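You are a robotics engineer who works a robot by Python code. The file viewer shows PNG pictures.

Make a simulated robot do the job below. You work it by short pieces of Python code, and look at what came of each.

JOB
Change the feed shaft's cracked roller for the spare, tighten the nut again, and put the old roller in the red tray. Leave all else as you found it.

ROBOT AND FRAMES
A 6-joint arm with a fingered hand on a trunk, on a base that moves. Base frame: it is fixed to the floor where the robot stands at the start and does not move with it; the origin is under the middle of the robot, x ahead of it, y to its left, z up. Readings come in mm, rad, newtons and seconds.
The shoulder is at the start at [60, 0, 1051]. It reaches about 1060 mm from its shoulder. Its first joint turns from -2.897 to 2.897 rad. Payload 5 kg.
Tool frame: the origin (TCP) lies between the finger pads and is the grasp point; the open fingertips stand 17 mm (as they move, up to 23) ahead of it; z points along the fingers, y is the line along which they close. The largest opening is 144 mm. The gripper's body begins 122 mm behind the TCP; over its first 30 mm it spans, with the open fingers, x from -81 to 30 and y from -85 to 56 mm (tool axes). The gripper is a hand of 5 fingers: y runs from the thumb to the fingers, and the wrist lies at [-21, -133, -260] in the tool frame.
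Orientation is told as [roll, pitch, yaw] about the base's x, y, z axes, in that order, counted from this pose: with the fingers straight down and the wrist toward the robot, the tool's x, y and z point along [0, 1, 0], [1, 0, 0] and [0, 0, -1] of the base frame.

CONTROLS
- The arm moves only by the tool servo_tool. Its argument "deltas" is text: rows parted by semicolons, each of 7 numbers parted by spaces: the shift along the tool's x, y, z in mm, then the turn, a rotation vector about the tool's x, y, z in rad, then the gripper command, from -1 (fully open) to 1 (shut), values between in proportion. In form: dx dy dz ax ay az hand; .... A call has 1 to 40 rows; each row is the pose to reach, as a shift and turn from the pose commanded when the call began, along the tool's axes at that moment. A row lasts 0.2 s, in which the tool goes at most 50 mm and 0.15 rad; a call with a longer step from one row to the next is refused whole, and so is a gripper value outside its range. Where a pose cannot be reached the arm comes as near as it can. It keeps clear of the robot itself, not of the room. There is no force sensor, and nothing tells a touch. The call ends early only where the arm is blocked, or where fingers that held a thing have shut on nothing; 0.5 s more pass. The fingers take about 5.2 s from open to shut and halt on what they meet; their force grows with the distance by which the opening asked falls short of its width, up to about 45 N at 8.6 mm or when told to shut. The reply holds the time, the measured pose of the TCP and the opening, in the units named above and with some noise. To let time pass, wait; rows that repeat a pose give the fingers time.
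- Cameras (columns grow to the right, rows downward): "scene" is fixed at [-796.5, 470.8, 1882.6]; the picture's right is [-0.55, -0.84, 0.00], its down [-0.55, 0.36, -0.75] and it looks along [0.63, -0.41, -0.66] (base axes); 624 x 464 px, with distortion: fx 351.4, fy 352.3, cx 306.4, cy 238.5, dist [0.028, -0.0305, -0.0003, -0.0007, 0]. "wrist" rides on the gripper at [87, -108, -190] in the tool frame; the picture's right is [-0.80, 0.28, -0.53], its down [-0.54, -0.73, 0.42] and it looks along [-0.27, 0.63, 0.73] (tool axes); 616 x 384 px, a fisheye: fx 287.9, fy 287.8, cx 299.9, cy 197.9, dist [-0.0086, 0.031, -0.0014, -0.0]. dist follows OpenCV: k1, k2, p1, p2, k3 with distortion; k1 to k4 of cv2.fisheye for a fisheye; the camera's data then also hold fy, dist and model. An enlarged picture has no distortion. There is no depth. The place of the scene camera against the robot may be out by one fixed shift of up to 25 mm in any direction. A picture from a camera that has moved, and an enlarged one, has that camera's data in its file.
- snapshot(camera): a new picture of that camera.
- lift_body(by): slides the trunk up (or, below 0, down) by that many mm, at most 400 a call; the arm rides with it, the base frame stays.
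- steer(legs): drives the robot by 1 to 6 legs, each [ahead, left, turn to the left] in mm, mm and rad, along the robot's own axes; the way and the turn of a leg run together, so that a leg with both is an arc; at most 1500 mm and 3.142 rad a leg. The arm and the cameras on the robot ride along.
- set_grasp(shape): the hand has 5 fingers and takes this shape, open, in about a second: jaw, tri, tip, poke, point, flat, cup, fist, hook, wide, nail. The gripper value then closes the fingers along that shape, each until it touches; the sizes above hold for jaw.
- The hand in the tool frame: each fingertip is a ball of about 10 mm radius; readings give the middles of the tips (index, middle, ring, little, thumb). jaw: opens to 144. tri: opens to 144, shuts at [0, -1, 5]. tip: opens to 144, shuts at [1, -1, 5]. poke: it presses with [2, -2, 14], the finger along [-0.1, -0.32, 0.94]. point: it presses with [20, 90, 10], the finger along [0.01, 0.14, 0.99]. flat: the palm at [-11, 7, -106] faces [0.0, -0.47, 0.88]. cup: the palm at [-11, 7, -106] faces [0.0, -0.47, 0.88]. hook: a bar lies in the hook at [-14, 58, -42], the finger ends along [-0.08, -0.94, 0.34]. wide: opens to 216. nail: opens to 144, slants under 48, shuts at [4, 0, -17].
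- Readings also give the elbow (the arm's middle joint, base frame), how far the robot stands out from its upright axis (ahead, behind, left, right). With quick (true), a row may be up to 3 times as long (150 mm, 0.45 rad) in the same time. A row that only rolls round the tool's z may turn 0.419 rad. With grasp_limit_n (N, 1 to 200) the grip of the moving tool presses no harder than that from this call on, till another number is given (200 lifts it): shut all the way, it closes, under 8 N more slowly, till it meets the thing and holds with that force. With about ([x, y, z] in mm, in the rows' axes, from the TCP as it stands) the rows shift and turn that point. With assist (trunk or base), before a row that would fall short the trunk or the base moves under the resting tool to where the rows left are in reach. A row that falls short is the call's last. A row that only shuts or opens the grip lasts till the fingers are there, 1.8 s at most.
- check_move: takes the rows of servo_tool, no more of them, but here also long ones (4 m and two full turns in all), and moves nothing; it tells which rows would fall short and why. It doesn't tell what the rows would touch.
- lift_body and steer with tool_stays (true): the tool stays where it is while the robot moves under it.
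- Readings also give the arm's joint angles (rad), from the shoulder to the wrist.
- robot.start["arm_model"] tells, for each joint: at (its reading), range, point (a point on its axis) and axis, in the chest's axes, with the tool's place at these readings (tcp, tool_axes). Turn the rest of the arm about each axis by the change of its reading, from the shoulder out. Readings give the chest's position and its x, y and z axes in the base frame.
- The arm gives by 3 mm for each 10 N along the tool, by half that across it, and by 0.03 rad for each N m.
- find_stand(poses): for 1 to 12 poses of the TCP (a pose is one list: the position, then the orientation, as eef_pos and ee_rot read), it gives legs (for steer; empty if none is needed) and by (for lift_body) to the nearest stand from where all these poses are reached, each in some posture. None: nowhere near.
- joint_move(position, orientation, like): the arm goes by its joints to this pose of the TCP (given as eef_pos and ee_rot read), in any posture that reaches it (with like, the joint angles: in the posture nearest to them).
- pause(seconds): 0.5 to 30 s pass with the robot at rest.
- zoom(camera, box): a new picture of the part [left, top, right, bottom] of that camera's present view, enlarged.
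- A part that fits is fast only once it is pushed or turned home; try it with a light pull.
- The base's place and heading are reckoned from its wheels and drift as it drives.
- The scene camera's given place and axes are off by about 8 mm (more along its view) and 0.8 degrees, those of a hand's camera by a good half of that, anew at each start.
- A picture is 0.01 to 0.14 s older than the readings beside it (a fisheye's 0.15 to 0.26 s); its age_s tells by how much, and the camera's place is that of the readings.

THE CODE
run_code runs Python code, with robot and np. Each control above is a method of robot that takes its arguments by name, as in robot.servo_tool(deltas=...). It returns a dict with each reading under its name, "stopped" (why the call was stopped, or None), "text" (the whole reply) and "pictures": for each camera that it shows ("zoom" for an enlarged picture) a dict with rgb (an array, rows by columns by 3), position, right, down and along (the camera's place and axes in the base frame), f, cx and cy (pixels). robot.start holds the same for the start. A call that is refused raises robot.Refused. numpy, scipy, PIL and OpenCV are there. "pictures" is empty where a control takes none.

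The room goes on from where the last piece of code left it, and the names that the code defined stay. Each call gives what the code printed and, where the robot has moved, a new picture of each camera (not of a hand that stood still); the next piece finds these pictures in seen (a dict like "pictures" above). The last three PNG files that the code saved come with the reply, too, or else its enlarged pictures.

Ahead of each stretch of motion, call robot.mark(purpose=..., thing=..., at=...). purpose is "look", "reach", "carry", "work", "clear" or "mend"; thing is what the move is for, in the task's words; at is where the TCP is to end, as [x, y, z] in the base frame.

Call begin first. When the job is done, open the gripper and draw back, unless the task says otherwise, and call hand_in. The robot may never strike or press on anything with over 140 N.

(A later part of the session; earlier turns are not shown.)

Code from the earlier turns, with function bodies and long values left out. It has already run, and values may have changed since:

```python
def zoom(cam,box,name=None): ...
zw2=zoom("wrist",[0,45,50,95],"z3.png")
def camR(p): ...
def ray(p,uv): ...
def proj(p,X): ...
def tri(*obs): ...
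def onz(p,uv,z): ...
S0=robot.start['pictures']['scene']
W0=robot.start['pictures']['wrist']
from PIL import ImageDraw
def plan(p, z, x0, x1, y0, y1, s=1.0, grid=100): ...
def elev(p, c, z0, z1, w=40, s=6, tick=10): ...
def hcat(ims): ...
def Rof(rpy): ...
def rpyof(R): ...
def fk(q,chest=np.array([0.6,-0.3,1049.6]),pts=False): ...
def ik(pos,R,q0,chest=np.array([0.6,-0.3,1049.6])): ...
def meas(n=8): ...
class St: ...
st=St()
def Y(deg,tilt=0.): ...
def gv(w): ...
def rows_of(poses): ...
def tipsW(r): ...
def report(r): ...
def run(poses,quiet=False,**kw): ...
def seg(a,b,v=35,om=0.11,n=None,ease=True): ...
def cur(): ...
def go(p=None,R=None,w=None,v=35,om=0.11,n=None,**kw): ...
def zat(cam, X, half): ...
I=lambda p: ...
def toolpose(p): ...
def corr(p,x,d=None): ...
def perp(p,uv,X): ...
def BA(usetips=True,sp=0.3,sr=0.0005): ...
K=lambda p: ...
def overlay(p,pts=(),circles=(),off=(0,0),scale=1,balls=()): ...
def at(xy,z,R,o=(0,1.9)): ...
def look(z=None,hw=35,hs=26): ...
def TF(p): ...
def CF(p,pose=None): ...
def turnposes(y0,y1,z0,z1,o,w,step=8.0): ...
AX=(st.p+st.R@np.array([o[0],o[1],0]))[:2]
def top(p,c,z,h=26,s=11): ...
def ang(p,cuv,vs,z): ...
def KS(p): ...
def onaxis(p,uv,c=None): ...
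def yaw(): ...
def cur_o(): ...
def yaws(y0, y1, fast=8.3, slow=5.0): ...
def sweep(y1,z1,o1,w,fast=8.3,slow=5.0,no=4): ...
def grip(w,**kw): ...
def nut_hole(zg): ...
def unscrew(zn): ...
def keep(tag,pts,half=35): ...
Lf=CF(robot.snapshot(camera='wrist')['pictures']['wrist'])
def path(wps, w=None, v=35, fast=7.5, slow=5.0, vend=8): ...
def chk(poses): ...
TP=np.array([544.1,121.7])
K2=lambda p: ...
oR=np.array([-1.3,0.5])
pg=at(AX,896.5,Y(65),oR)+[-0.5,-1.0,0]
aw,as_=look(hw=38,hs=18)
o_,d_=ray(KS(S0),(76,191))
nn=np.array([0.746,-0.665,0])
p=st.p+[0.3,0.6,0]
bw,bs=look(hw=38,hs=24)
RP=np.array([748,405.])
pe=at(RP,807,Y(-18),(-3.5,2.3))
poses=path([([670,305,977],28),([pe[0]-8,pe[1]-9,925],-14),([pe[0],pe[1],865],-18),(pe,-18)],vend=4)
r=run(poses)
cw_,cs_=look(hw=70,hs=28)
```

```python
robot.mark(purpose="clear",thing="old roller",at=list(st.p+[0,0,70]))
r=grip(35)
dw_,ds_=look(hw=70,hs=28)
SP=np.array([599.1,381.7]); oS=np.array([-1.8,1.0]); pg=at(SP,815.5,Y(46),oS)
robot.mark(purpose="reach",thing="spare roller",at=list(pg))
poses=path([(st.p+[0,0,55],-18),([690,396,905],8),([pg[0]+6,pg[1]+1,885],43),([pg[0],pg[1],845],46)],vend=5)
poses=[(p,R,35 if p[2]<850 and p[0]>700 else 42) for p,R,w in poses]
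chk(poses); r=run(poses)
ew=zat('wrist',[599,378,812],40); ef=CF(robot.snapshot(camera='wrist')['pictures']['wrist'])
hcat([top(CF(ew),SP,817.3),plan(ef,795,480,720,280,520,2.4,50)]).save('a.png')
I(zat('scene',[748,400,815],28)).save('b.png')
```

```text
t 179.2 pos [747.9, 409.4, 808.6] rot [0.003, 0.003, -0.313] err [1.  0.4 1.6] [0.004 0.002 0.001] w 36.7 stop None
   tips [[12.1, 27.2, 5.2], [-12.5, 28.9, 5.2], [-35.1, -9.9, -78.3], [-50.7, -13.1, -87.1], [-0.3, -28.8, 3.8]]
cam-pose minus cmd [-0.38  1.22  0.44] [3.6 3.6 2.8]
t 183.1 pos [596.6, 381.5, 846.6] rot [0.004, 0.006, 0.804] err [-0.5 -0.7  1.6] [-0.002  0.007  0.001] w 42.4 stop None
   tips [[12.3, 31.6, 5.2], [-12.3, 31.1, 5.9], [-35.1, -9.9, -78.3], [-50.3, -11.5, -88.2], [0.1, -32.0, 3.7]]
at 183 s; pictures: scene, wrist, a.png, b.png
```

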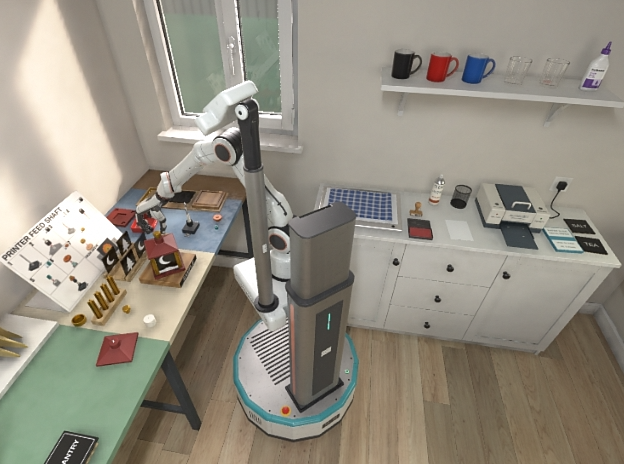

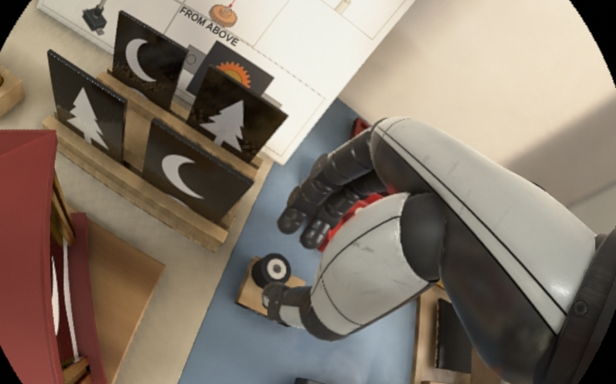

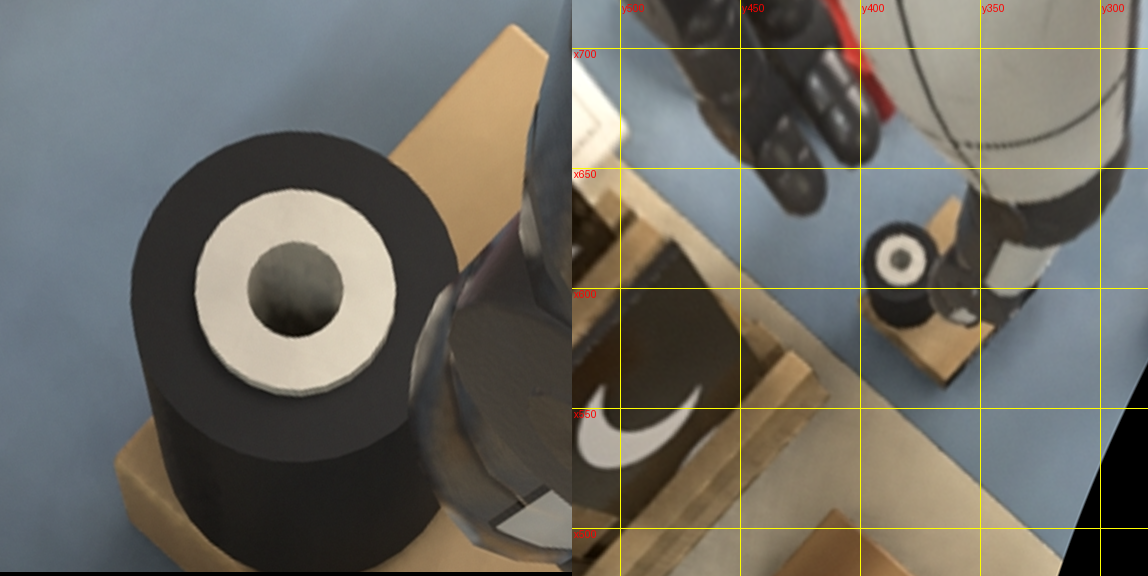

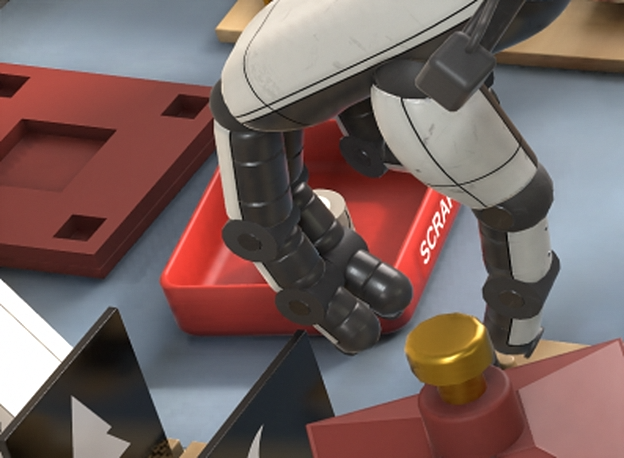

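```python
SP=np.array([599.2,381.1]); pg=at(SP,814.0,Y(46),oS)
r=run(path([(pg,46)],vend=4))
fw=zat('wrist',[599,381,812],40)
r=grip(0,grasp_limit_n=7)
gw=zat('wrist',[599,381,812],40)
hcat([top(CF(fw),SP,817.3),top(CF(gw),SP,817.3)]).save('a.png')
```

```text
t 184.3 pos [596.6, 380.9, 814.4] rot [0.004, 0.006, 0.804] err [-0.6 -0.7  0.4] [-0.002  0.007  0.001] w 42.4 stop None
   tips [[12.3, 31.6, 5.2], [-12.3, 31.1, 5.9], [-35.1, -9.9, -78.3], [-50.3, -11.5, -88.2], [0.1, -32.0, 3.7]]
t 186.4 pos [596.5, 381.0, 814.4] rot [0.004, 0.004, 0.804] err [-0.7 -0.6  0.4] [-0.     0.006  0.001] w 22.9 stop None
   tips [[12.0, 17.0, 4.4], [-12.9, 20.7, 4.7], [-34.4, -10.4, -84.5], [-50.5, -10.6, -93.3], [0.5, -24.0, 4.7]]
at 186 s; pictures: scene, wrist, a.png
```

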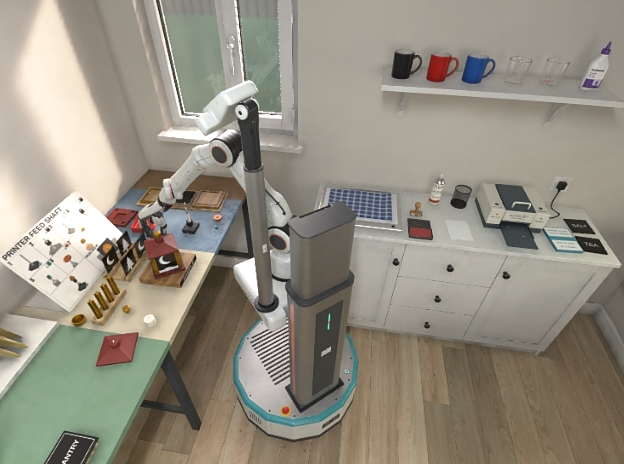

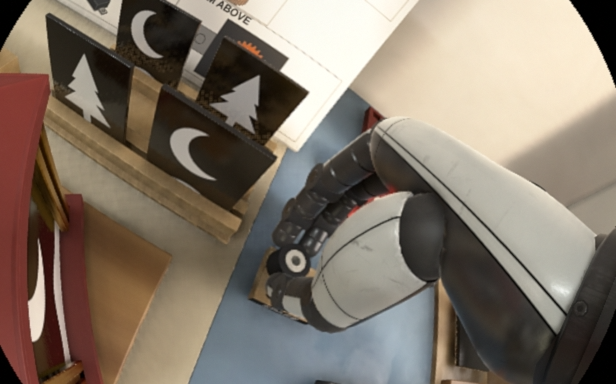

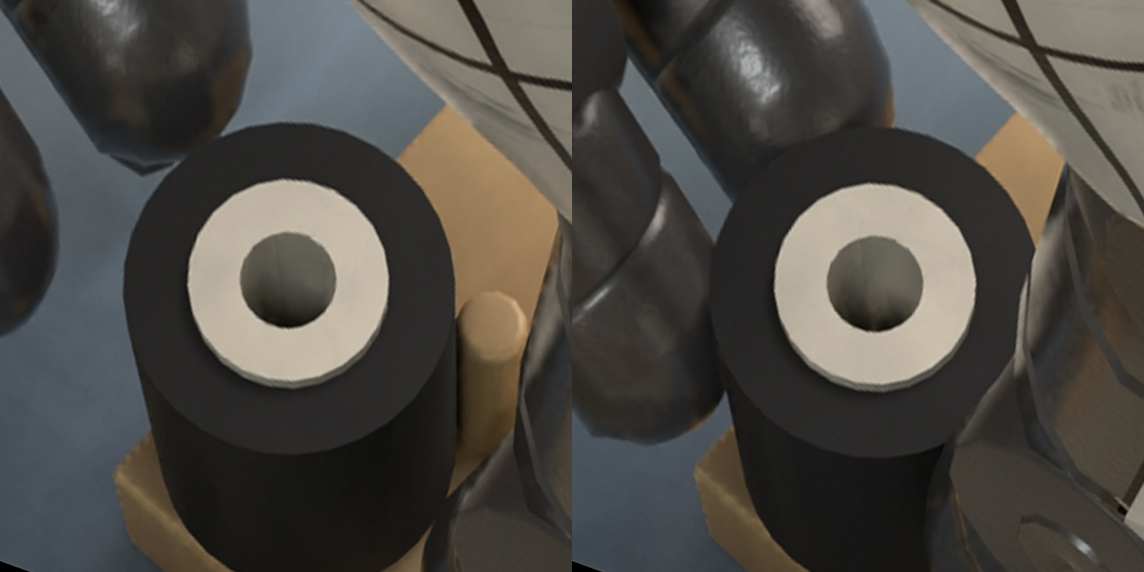

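```python
oS=np.array([-2.8,0.0]); pe=at(AX,979,Y(78),oS)
robot.mark(purpose="carry",thing="spare roller",at=list(at(AX,896.5,Y(78),oS)))
poses=path([(st.p+[0,1,20],46),(st.p+[0,0,100],47),([599,315,982],66),([pe[0],pe[1]+6,992],78),(pe,78)],vend=3)
chk(poses); r=run(poses)
hw_,hs_=look(hw=42,hs=22); hs2=zat('scene',[603,220,972],15)
hcat([top(CF(hw_),AX+[-8,-8],982,h=32,s=10),elev(KS(hs2),AX,925,995,w=30,s=10)]).save('a.png')
```

```text
t 189.5 pos [598.9, 228.7, 979.8] rot [-0.001, 0.0, 1.358] err [-0.9  0.5  0.8] [-0.    -0.001 -0.003] w 20.1 stop None
   tips [[12.0, 17.5, 5.8], [-12.1, 20.3, 4.6], [-36.5, -7.0, -92.0], [-53.8, -8.4, -98.8], [0.5, -24.0, 4.7]]
cam-pose minus cmd [0.45 1.87 0.98] [ 0.3  1.7 -4.2]
at 189 s; pictures: scene, wrist, a.png
```

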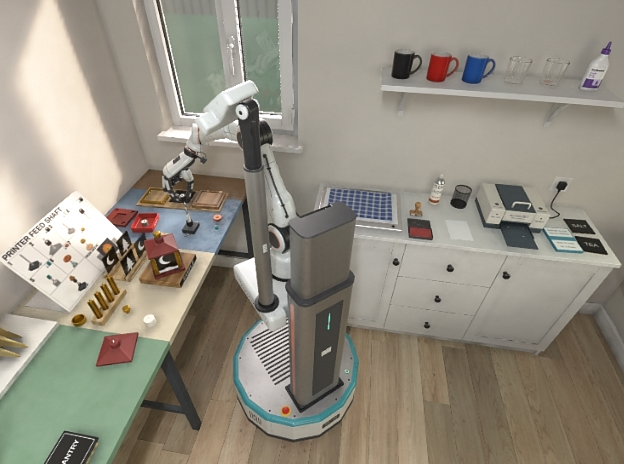

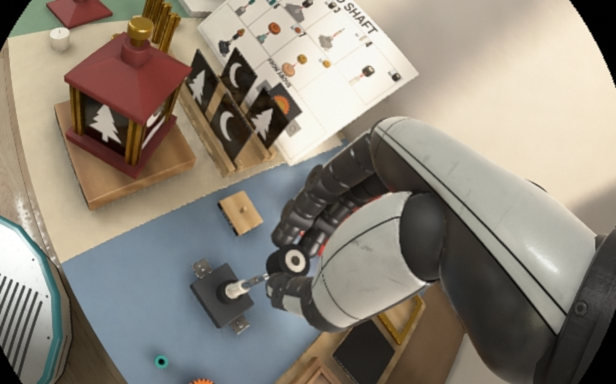

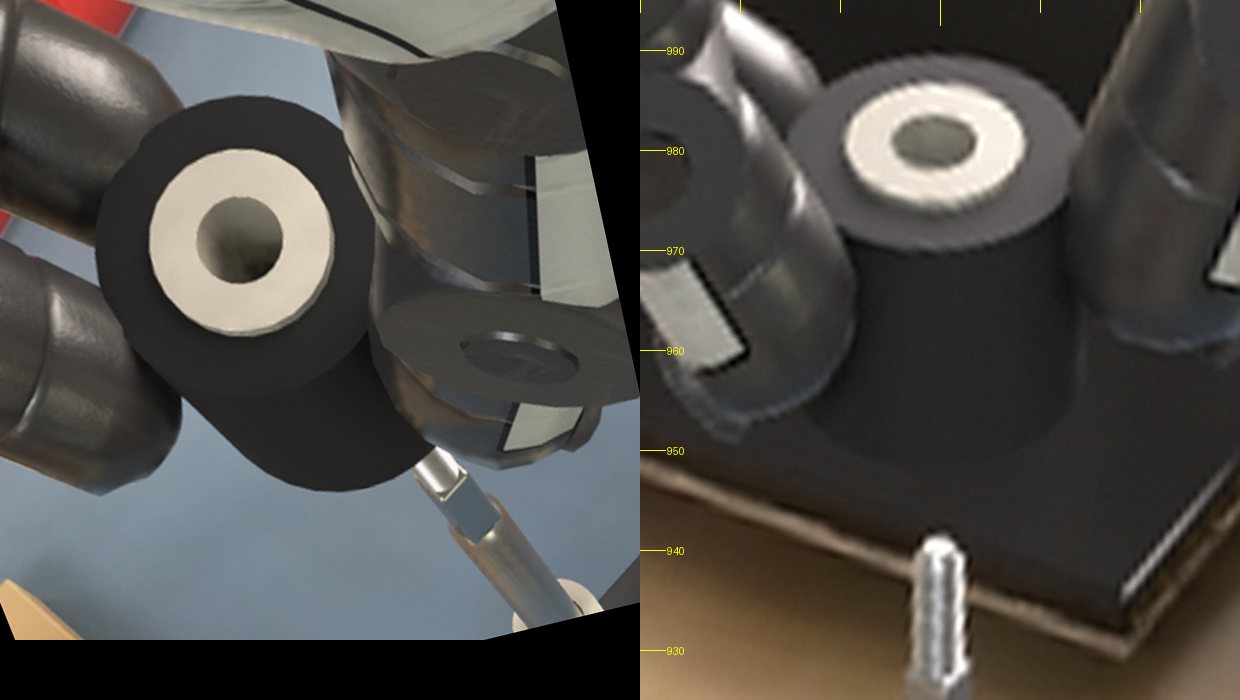

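```python
def vl(im,w,s,us=(0,)):
    d=ImageDraw.Draw(im)
    for u in us:
        for y in range(0,im.size[1],8): d.line([((u+w)*s,y),((u+w)*s,y+2)],fill=(0,255,0))
    return im
def bright(p,g=0.55):
    q=dict(p); q['rgb']=(255*(p['rgb']/255.)**g).astype(np.uint8); return q
def align(z0=895,z1=1000,s=8,g=0.7):
    a=zat('wrist',[AX[0],AX[1],(z0+z1)/2+8],40); b=zat('scene',[603,220,(z0+z1)/2+14],22)
    return hcat([vl(elev(bright(CF(a),g),AX,z0,z1,w=30,s=s),30,s),vl(elev(bright(KS(b),g),AX,z0,z1,w=30,s=s),30,s)]),a,b
im,a_,b_=align(s=10); im.save('a.png')
```

```text
at 189 s; pictures: a.png
```

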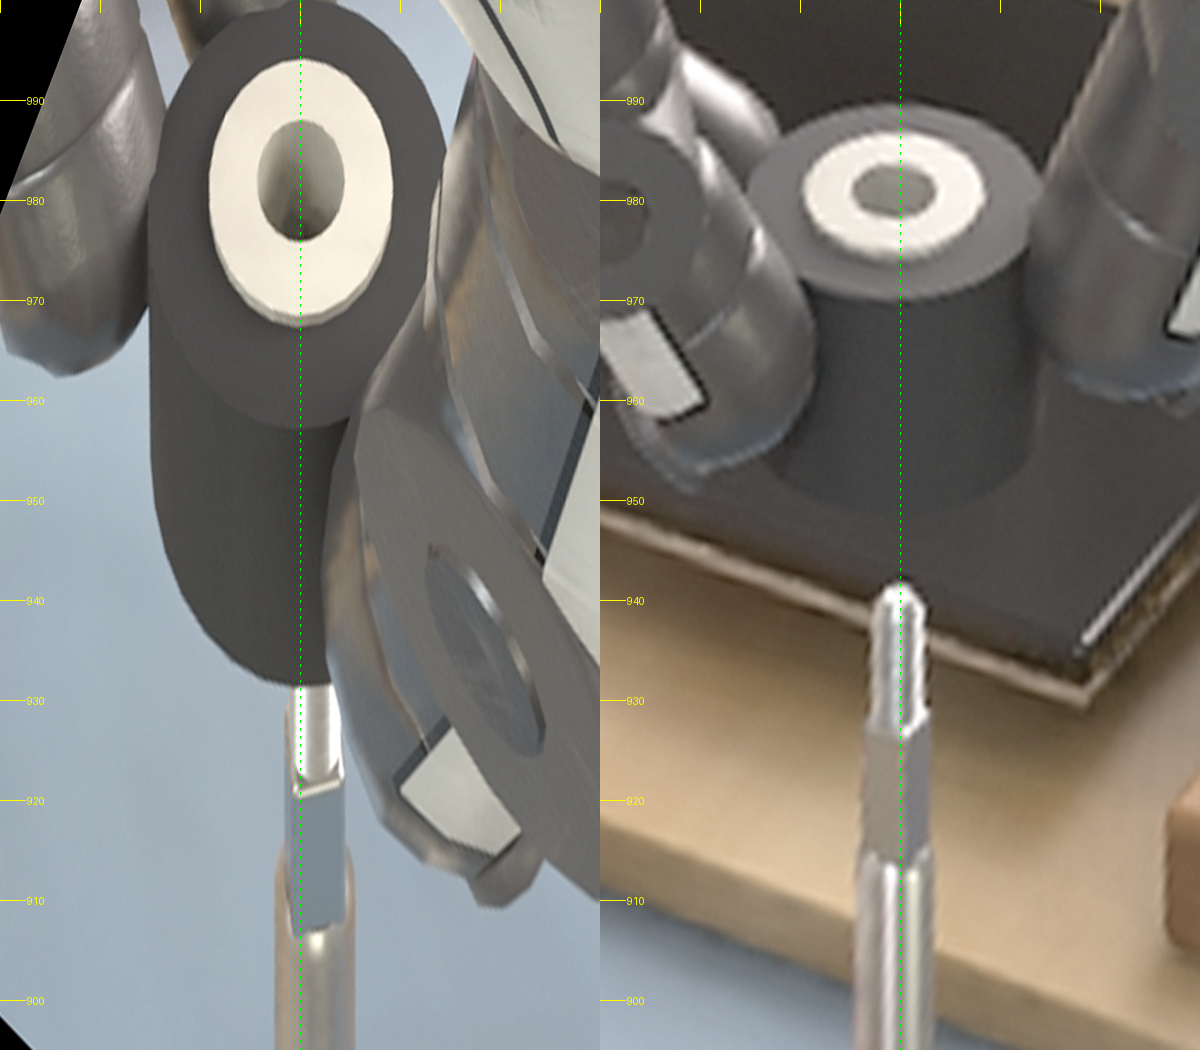

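```python
def corr_xy(uw,us):
    c=CF(W0)['position'][:2]; d=(AX-c)/np.linalg.norm(AX-c); c2=S0['position'][:2]; d2=(AX-c2)/np.linalg.norm(AX-c2)
    return np.linalg.solve(np.array([[d[1],-d[0]],[d2[1],-d2[0]]]),[uw,us])
def down(dxy,dzs,w=0,**kw):
    p=st.p.copy(); return run([(p+np.r_[np.array(dxy)*min(1,(k+1)/2),-z],st.R,w) for k,z in enumerate(dzs)],**kw)
dxy=corr_xy(1.35,1.0); print(dxy)
r=down(dxy,[2,5,9,13,17,20,23])
im,a_,b_=align(870,975,s=10); im.save('a.png')
```

```text
[ 0.733 -1.142]
t 191.3 pos [600.7, 227.2, 956.4] rot [0.001, 0.001, 1.358] err [0.1 0.2 0.4] [-0.001  0.001 -0.003] w 20.1 stop None
   tips [[12.0, 17.5, 5.8], [-12.1, 20.3, 4.6], [-36.5, -7.0, -92.0], [-53.8, -8.4, -98.8], [0.5, -24.0, 4.7]]
at 191 s; pictures: scene, wrist, a.png
```

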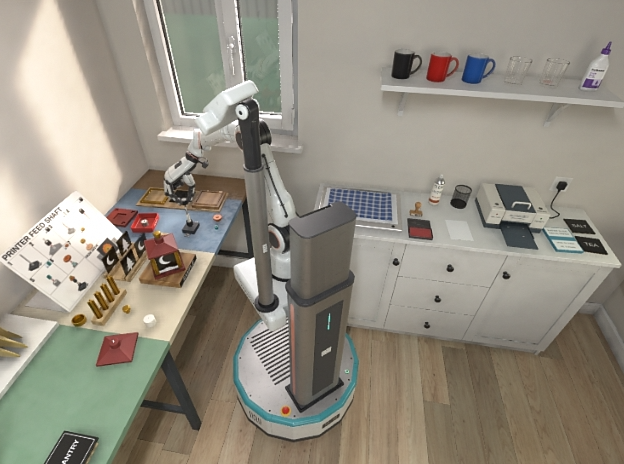

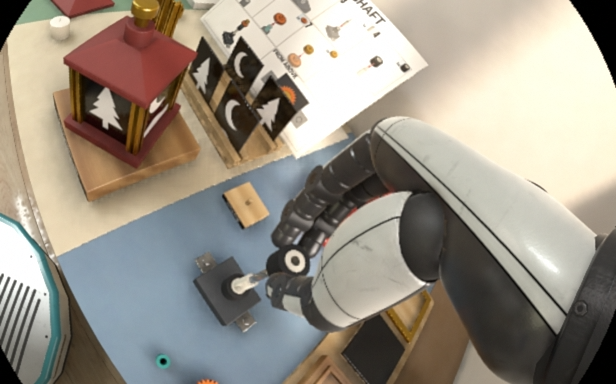

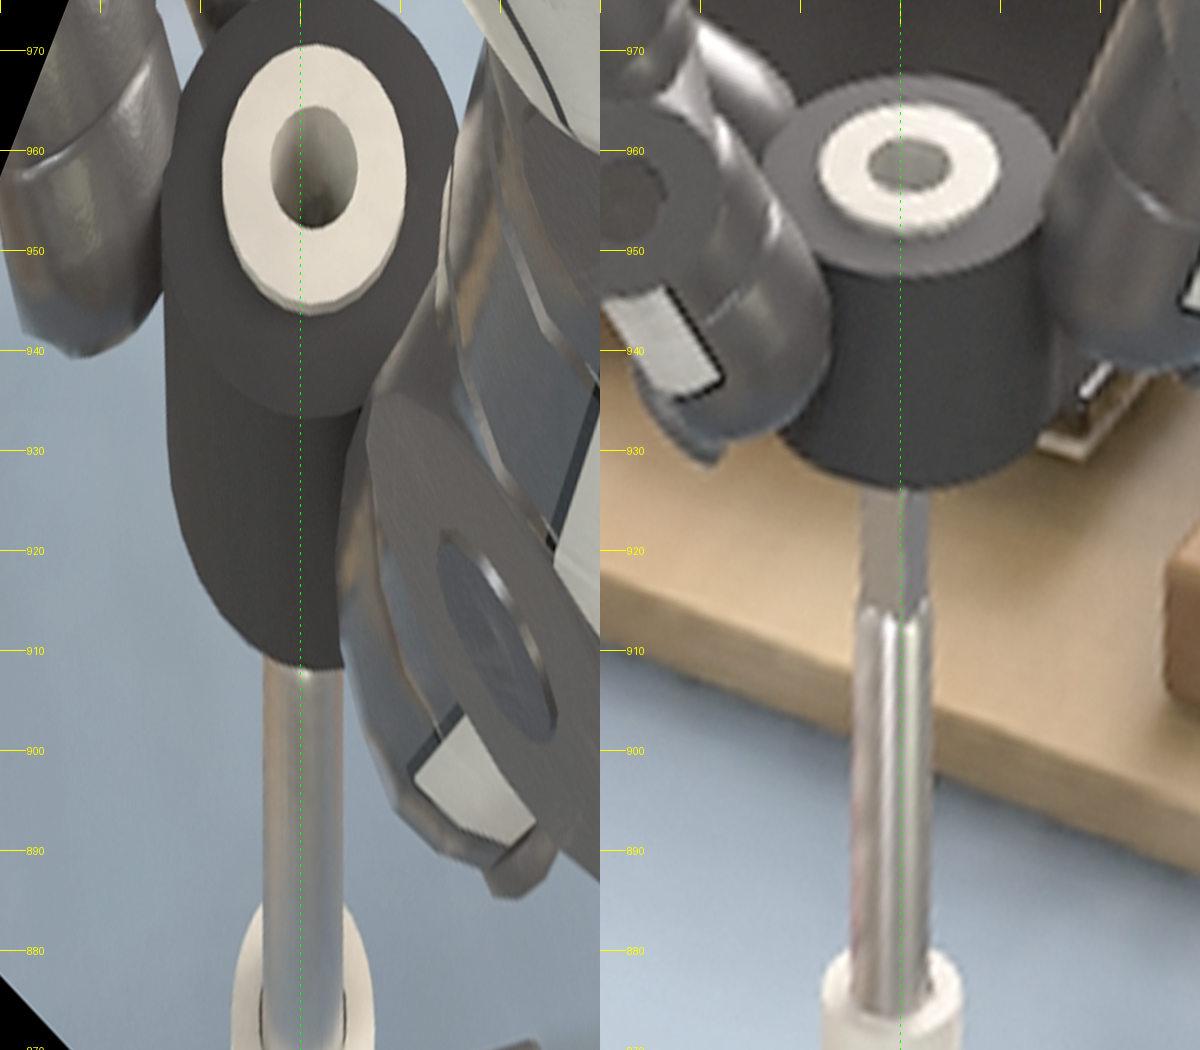

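```python
dxy=corr_xy(-1.1,-0.75); print(dxy)
r=down(dxy,[1,2.5,4.5,7,10,13,16,18,20,22,24])
im,a_,b_=align(860,955,s=10); im.save('a.png')
```

```text
[-0.665  0.877]
t 193.8 pos [599.7, 227.9, 932.4] rot [0.001, 0.001, 1.358] err [-0.2  0.   0.4] [-0.001  0.001 -0.003] w 20.1 stop None
   tips [[12.0, 17.5, 5.8], [-12.1, 20.3, 4.6], [-36.5, -7.0, -92.0], [-53.8, -8.4, -98.8], [0.5, -24.0, 4.7]]
at 194 s; pictures: scene, wrist, a.png
```

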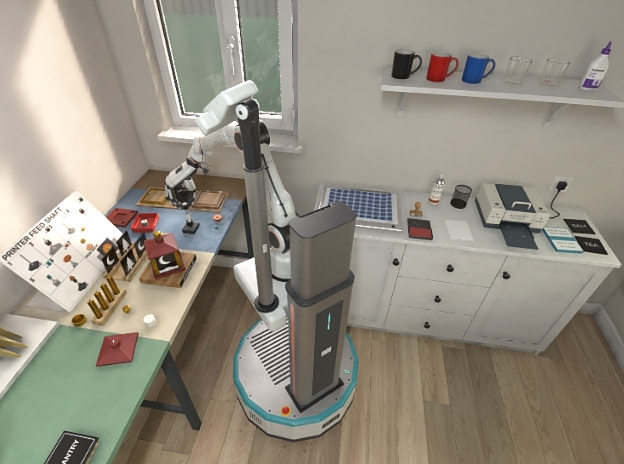

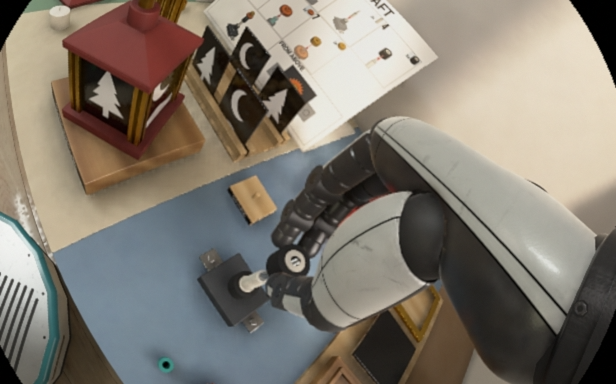

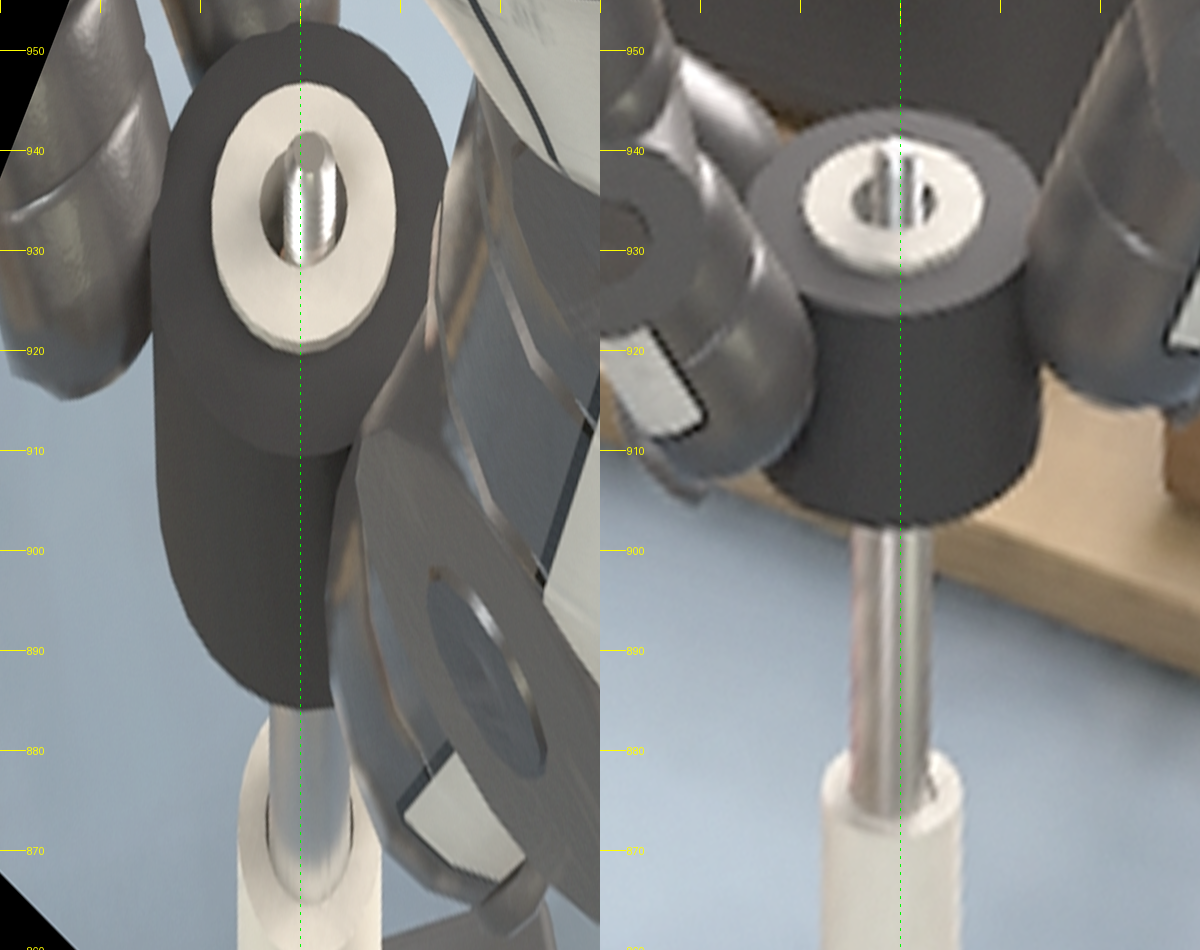

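```python
r=down([0.15,-0.25],[3,7,12,17,22,27,31,33.5,35,36])
im1,a_,b_=align(850,945,s=7)
robot.mark(purpose="clear",thing="spare roller",at=list(st.p+[0,0,70]))
r=grip(36)
im,a_,b_=align(850,945,s=7); hcat([im1,im.crop((420,0,840,665))]).save('a.png')
hcat([vl(elev(KS(as_),AX,865,945,w=25,s=9),25,9),vl(elev(KS(b_),AX,865,945,w=25,s=9),25,9)]).save('b.png')
```

```text
t 196.0 pos [599.1, 227.8, 896.8] rot [-0.001, 0.001, 1.358] err [-1.   0.2  0.8] [-0.001 -0.001 -0.003] w 20.2 stop None
   tips [[12.0, 17.5, 5.8], [-12.1, 20.3, 4.6], [-36.5, -7.0, -92.0], [-53.8, -8.4, -98.8], [0.5, -24.0, 4.7]]
t 197.5 pos [598.9, 227.7, 896.6] rot [-0.001, 0.001, 1.358] err [-1.2  0.1  0.6] [-0.001 -0.001 -0.003] w 34.9 stop None
   tips [[11.3, 28.2, 6.2], [-11.8, 28.6, 6.5], [-36.2, -9.4, -82.4], [-52.0, -13.7, -89.8], [0.3, -29.4, 4.0]]
at 198 s; pictures: scene, wrist, a.png, b.png
```

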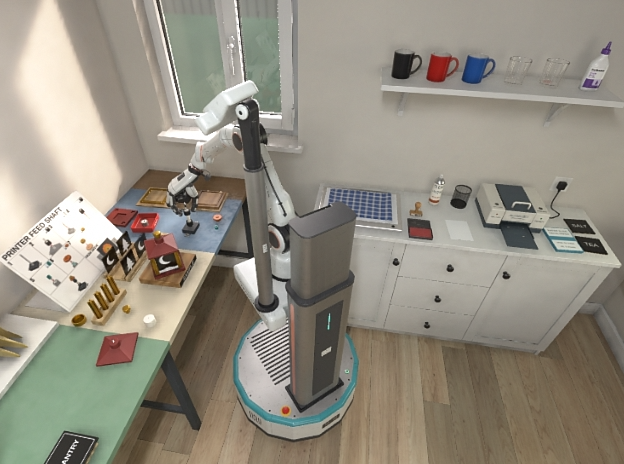

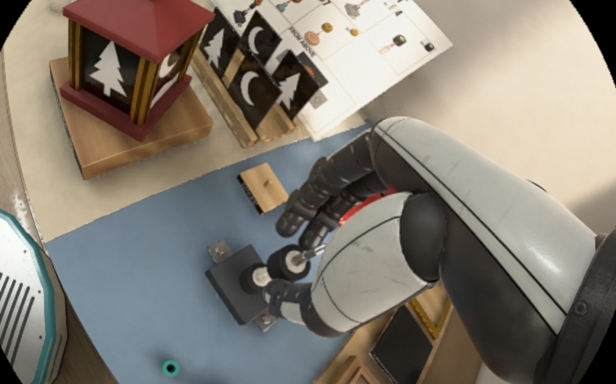

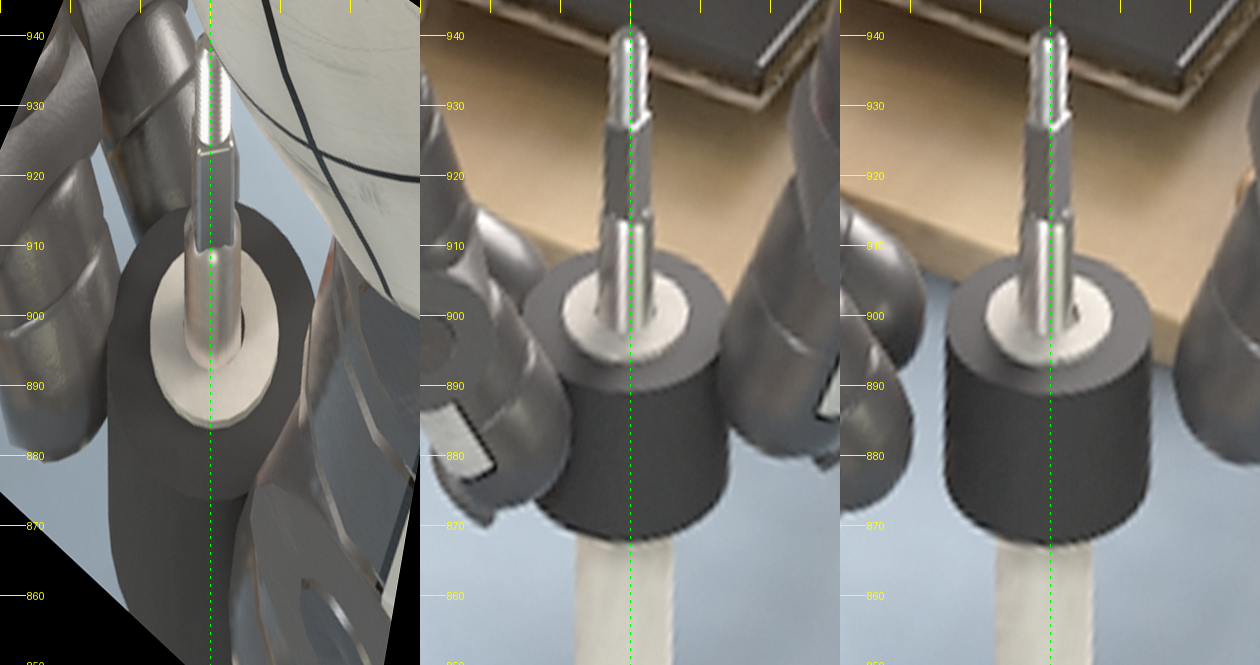

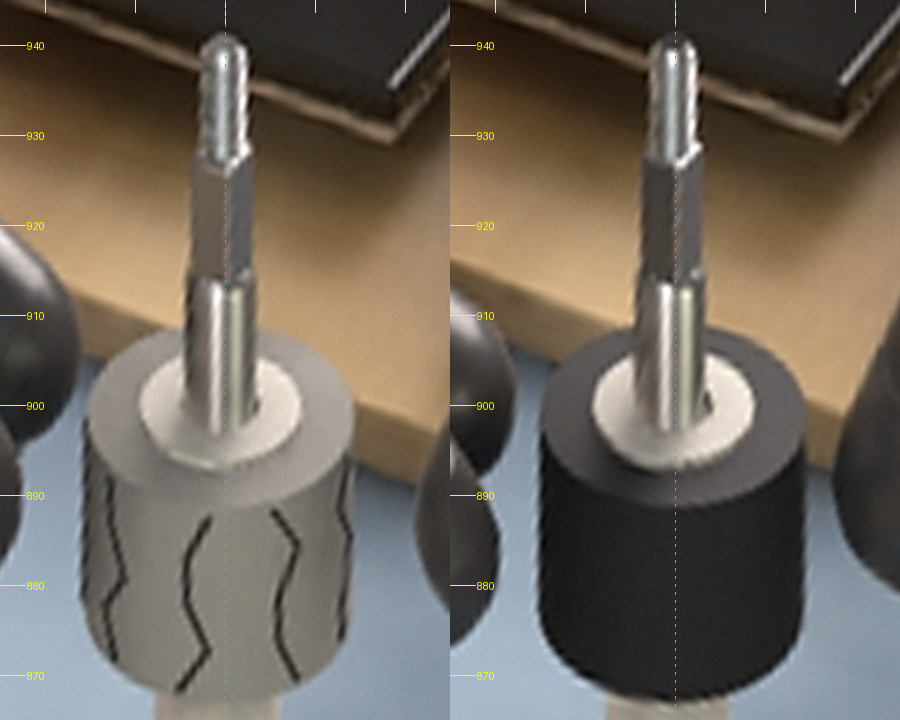

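```python
oT=np.array([-1.5,1.0]); pg=at(TP,796.6,Y(80),oT)
robot.mark(purpose="reach",thing="teal spacer",at=list(pg))
poses=path([([st.p[0],st.p[1],955],78),([st.p[0]-6,st.p[1]-12,972],79),([560,150,962],80),([pg[0],pg[1],885],80),(pg,80)],vend=3)
poses=[(p,R,36 if p[1]>200 else 26) for p,R,w in poses]
chk(poses); r=run(poses)
iw,is_=look(hw=35,hs=16)
hcat([top(CF(iw),TP,796.8),elev(KS(is_),TP,765,825,w=40,s=9)]).save('a.png')
```

```text
t 200.6 pos [543.3, 121.6, 796.9] rot [0.006, 0.0, 1.393] err [0.9 0.6 0.3] [ 0.001  0.006 -0.003] w 27.2 stop None
   tips [[11.3, 22.7, 5.7], [-12.5, 23.5, 6.0], [-36.1, -10.0, -79.7], [-50.9, -12.2, -88.1], [0.1, -24.8, 3.7]]
cam-pose minus cmd [0.61 0.09 0.86] [-1.6  5.9 -6. ]
at 201 s; pictures: scene, wrist, a.png
```

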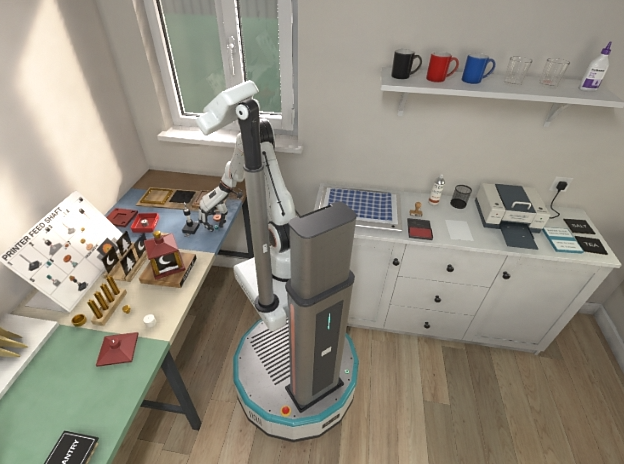

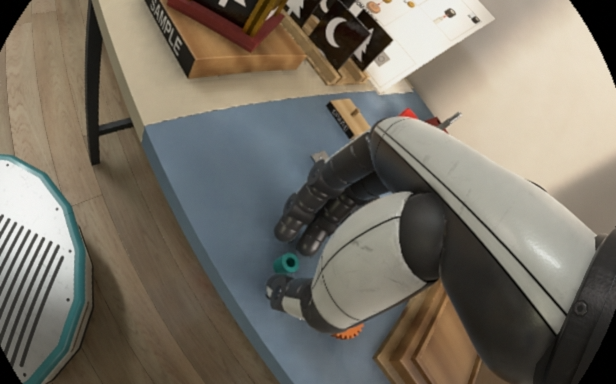

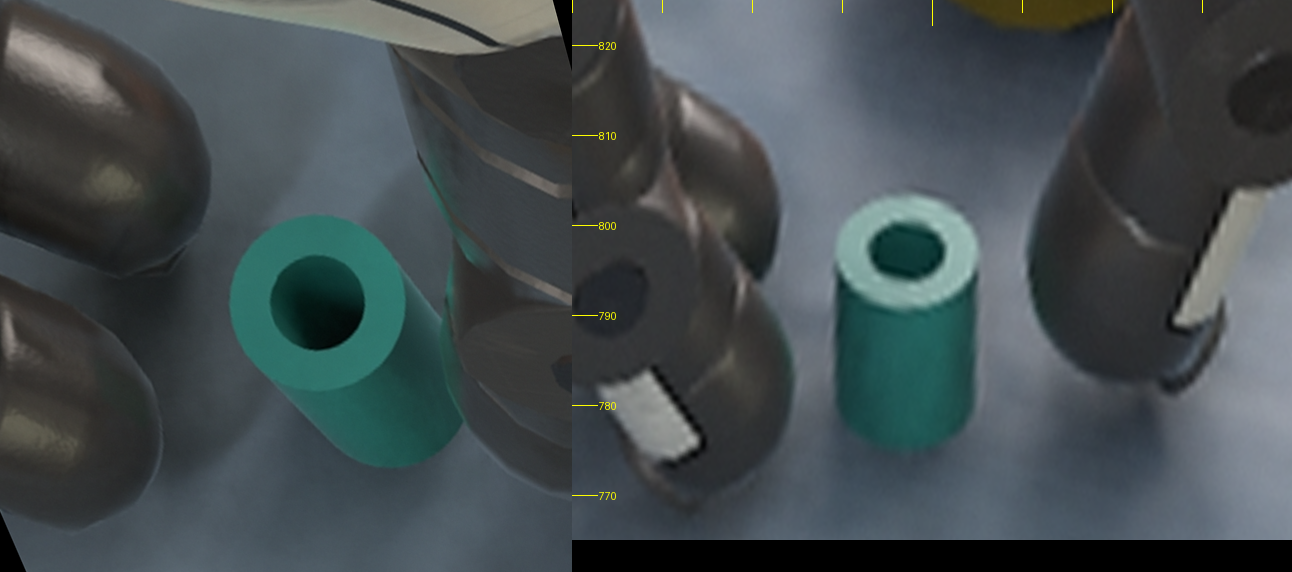

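```python
p=st.p+[-0.4,-1.5,-0.8]
r=run([(p,st.R,20),(p,st.R,14)])
iw,is_=look(hw=35,hs=16)
hcat([top(CF(iw),TP,796.8),elev(KS(is_),TP,765,825,w=40,s=9)]).save('a.png'); print((st.p+st.R@[-1.6,0.8,0])[:2]-TP)
```

```text
t 201.5 pos [542.1, 119.9, 796.3] rot [0.005, 0.002, 1.393] err [0.1 0.4 0.5] [-0.001  0.005 -0.003] w 25.5 stop None
   tips [[11.3, 18.1, 3.8], [-12.1, 18.5, 4.0], [-34.7, -9.7, -84.6], [-50.9, -11.0, -93.7], [1.0, -15.7, 2.2]]
cam-pose minus cmd [-0.59 -0.04  0.64] [-0.9  4.8 -4.8]
[-0.336 -1.714]
at 202 s; pictures: scene, wrist, a.png
```

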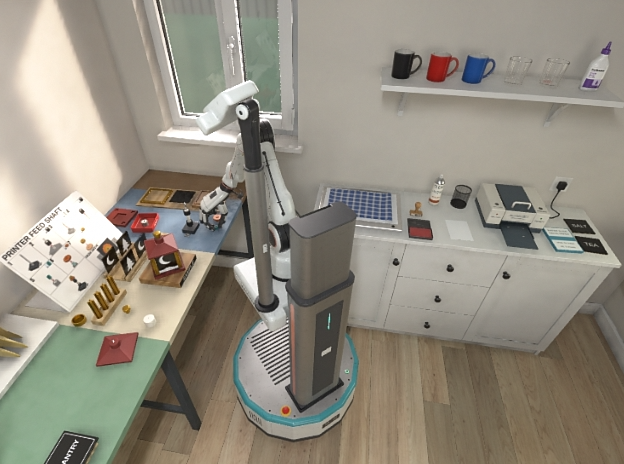

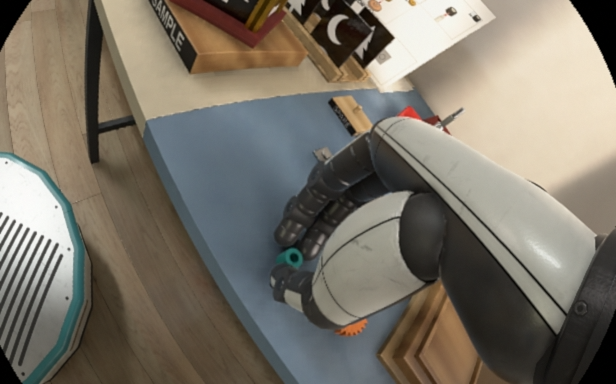

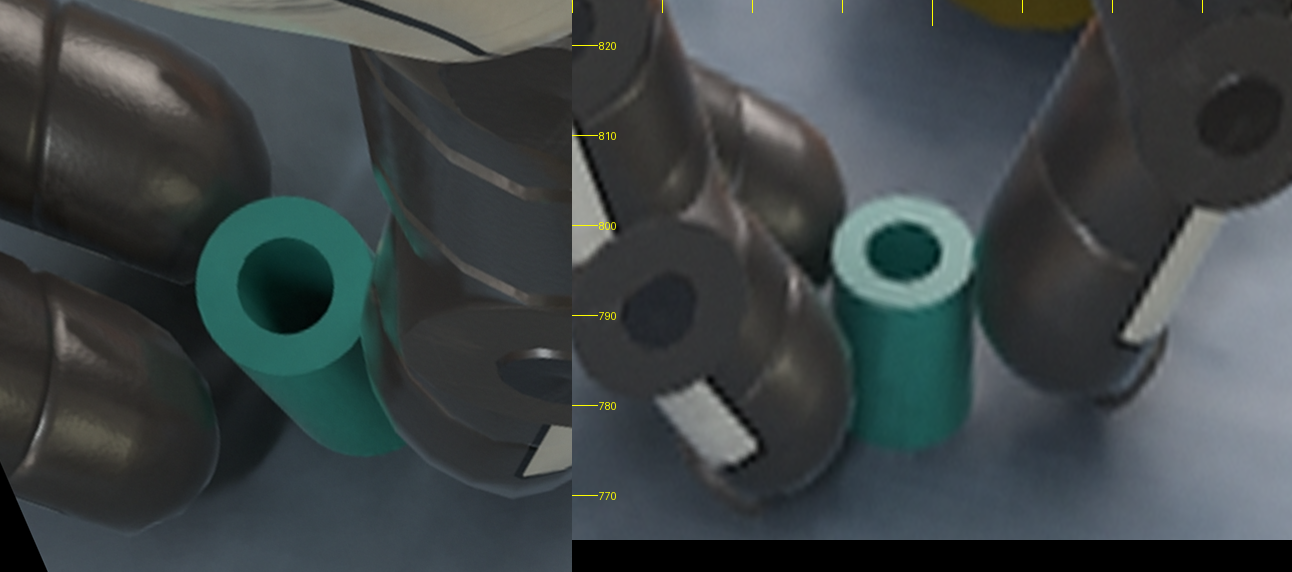

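```python
iw,is_=look(hw=35,hs=16)
hcat([top(CF(iw),TP,796.8),elev(KS(is_),TP,765,825,w=40,s=9)]).save('a.png')
```

```text
cam-pose minus cmd [-0.6   0.06  0.74] [-0.9  4.9 -4.8]
at 202 s; pictures: a.png
```

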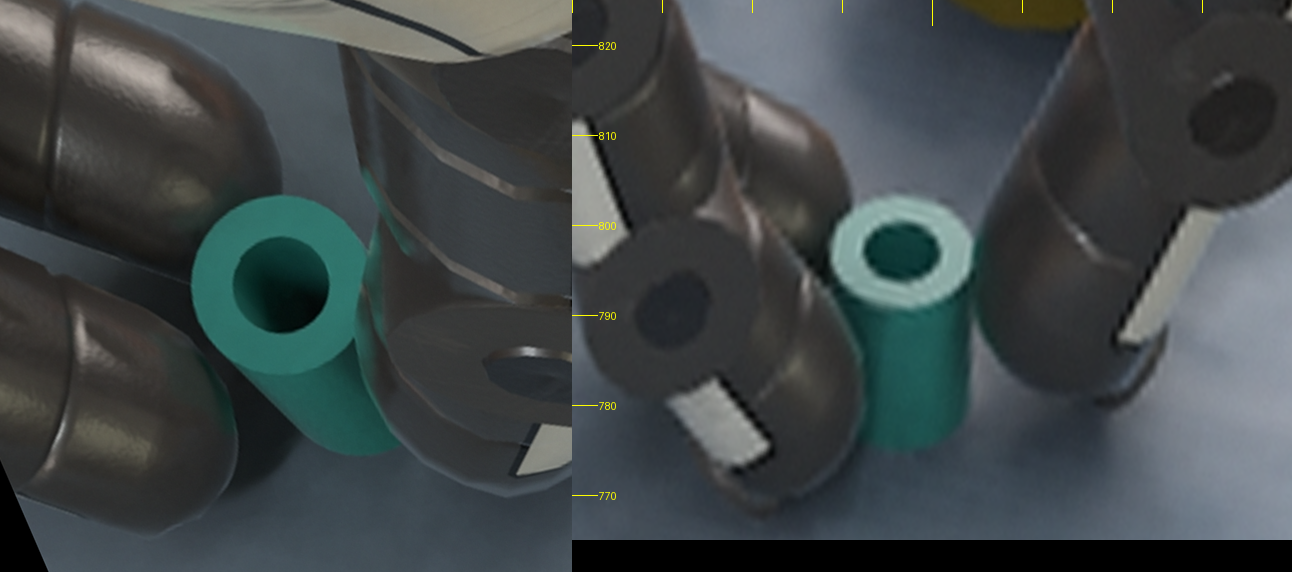

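```python
r=grip(0,grasp_limit_n=5)
iw,is_=look(hw=35,hs=16)
hcat([top(CF(iw),TP,796.8),elev(KS(is_),TP,765,825,w=40,s=9)]).save('a.png')
```

```text
t 203.4 pos [541.2, 119.2, 797.3] rot [0.005, 0.002, 1.393] err [-0.8 -0.3  1.5] [-0.001  0.005 -0.003] w 5.6 stop None
   tips [[12.4, 11.7, 6.4], [-11.8, 10.7, 6.1], [-34.7, -9.7, -84.6], [-50.9, -10.5, -94.1], [0.2, -14.1, 4.0]]
cam-pose minus cmd [-0.15  0.32  1.01] [-0.4  3.8 -5.1]
at 203 s; pictures: scene, wrist, a.png
```

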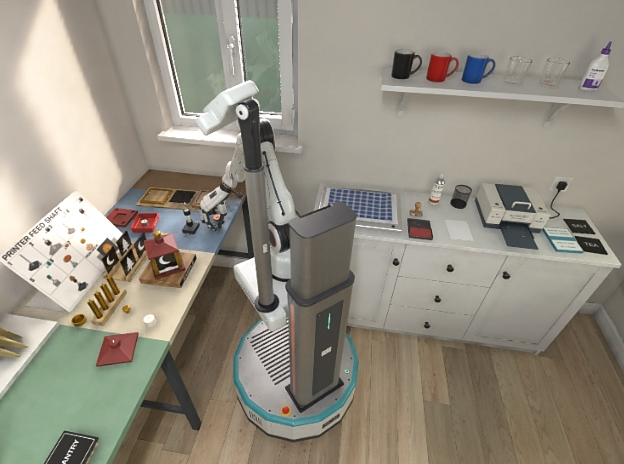

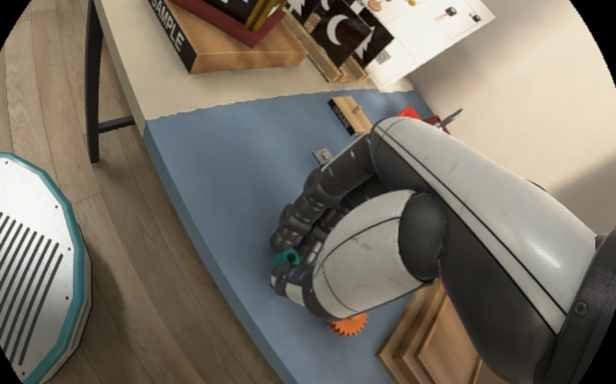

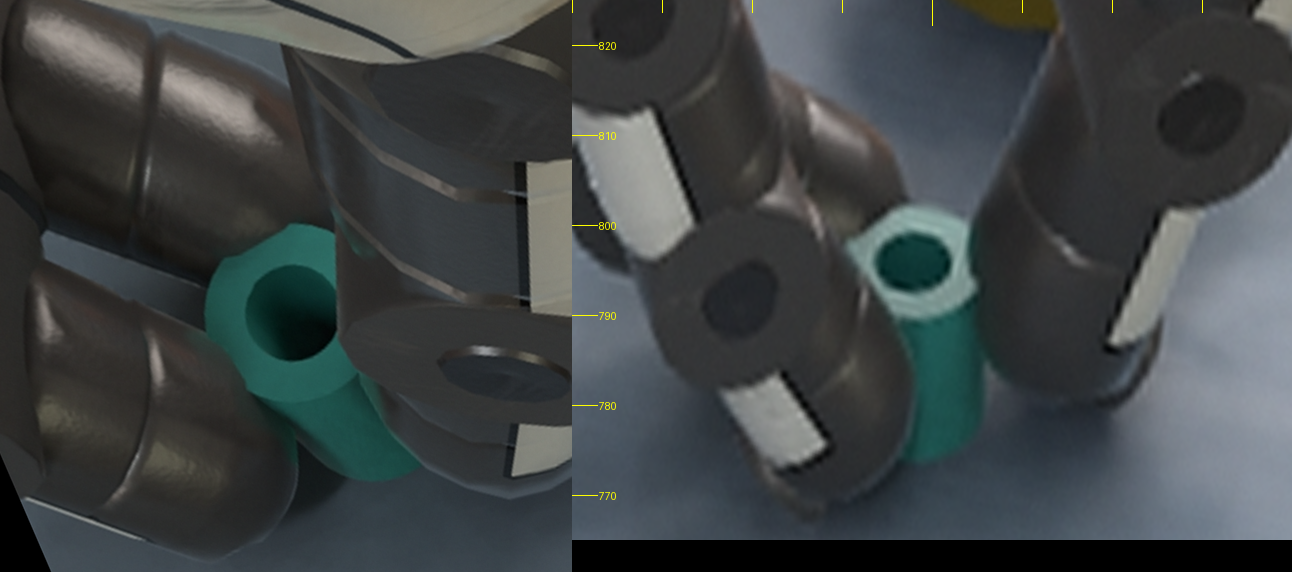

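```python
oT=np.array([0.0,1.9]); pe=at(AX,966,Y(80),oT)
robot.mark(purpose="carry",thing="teal spacer",at=list(at(AX,915.6,Y(80),oT)))
poses=path([(st.p+[0,0,85],80),([560,150,966],80),([pe[0]-5,pe[1]-10,980],80),(pe+[0,0,7],80)],vend=3)+[(pe+[0,0,z],Y(80),0) for z in (4,1.5,0)]
chk(poses); r=run(poses)
im,a_,b_=align(885,985,s=10); im.save('a.png')
```

```text
t 206.6 pos [602.3, 225.6, 966.9] rot [0.005, 0.002, 1.393] err [ 0.  -0.1  0.9] [-0.001  0.005 -0.003] w 5.6 stop None
   tips [[12.4, 11.7, 6.4], [-11.8, 10.7, 6.1], [-34.9, -7.6, -90.7], [-51.7, -9.2, -99.0], [0.2, -14.1, 4.0]]
at 207 s; pictures: scene, wrist, a.png
```

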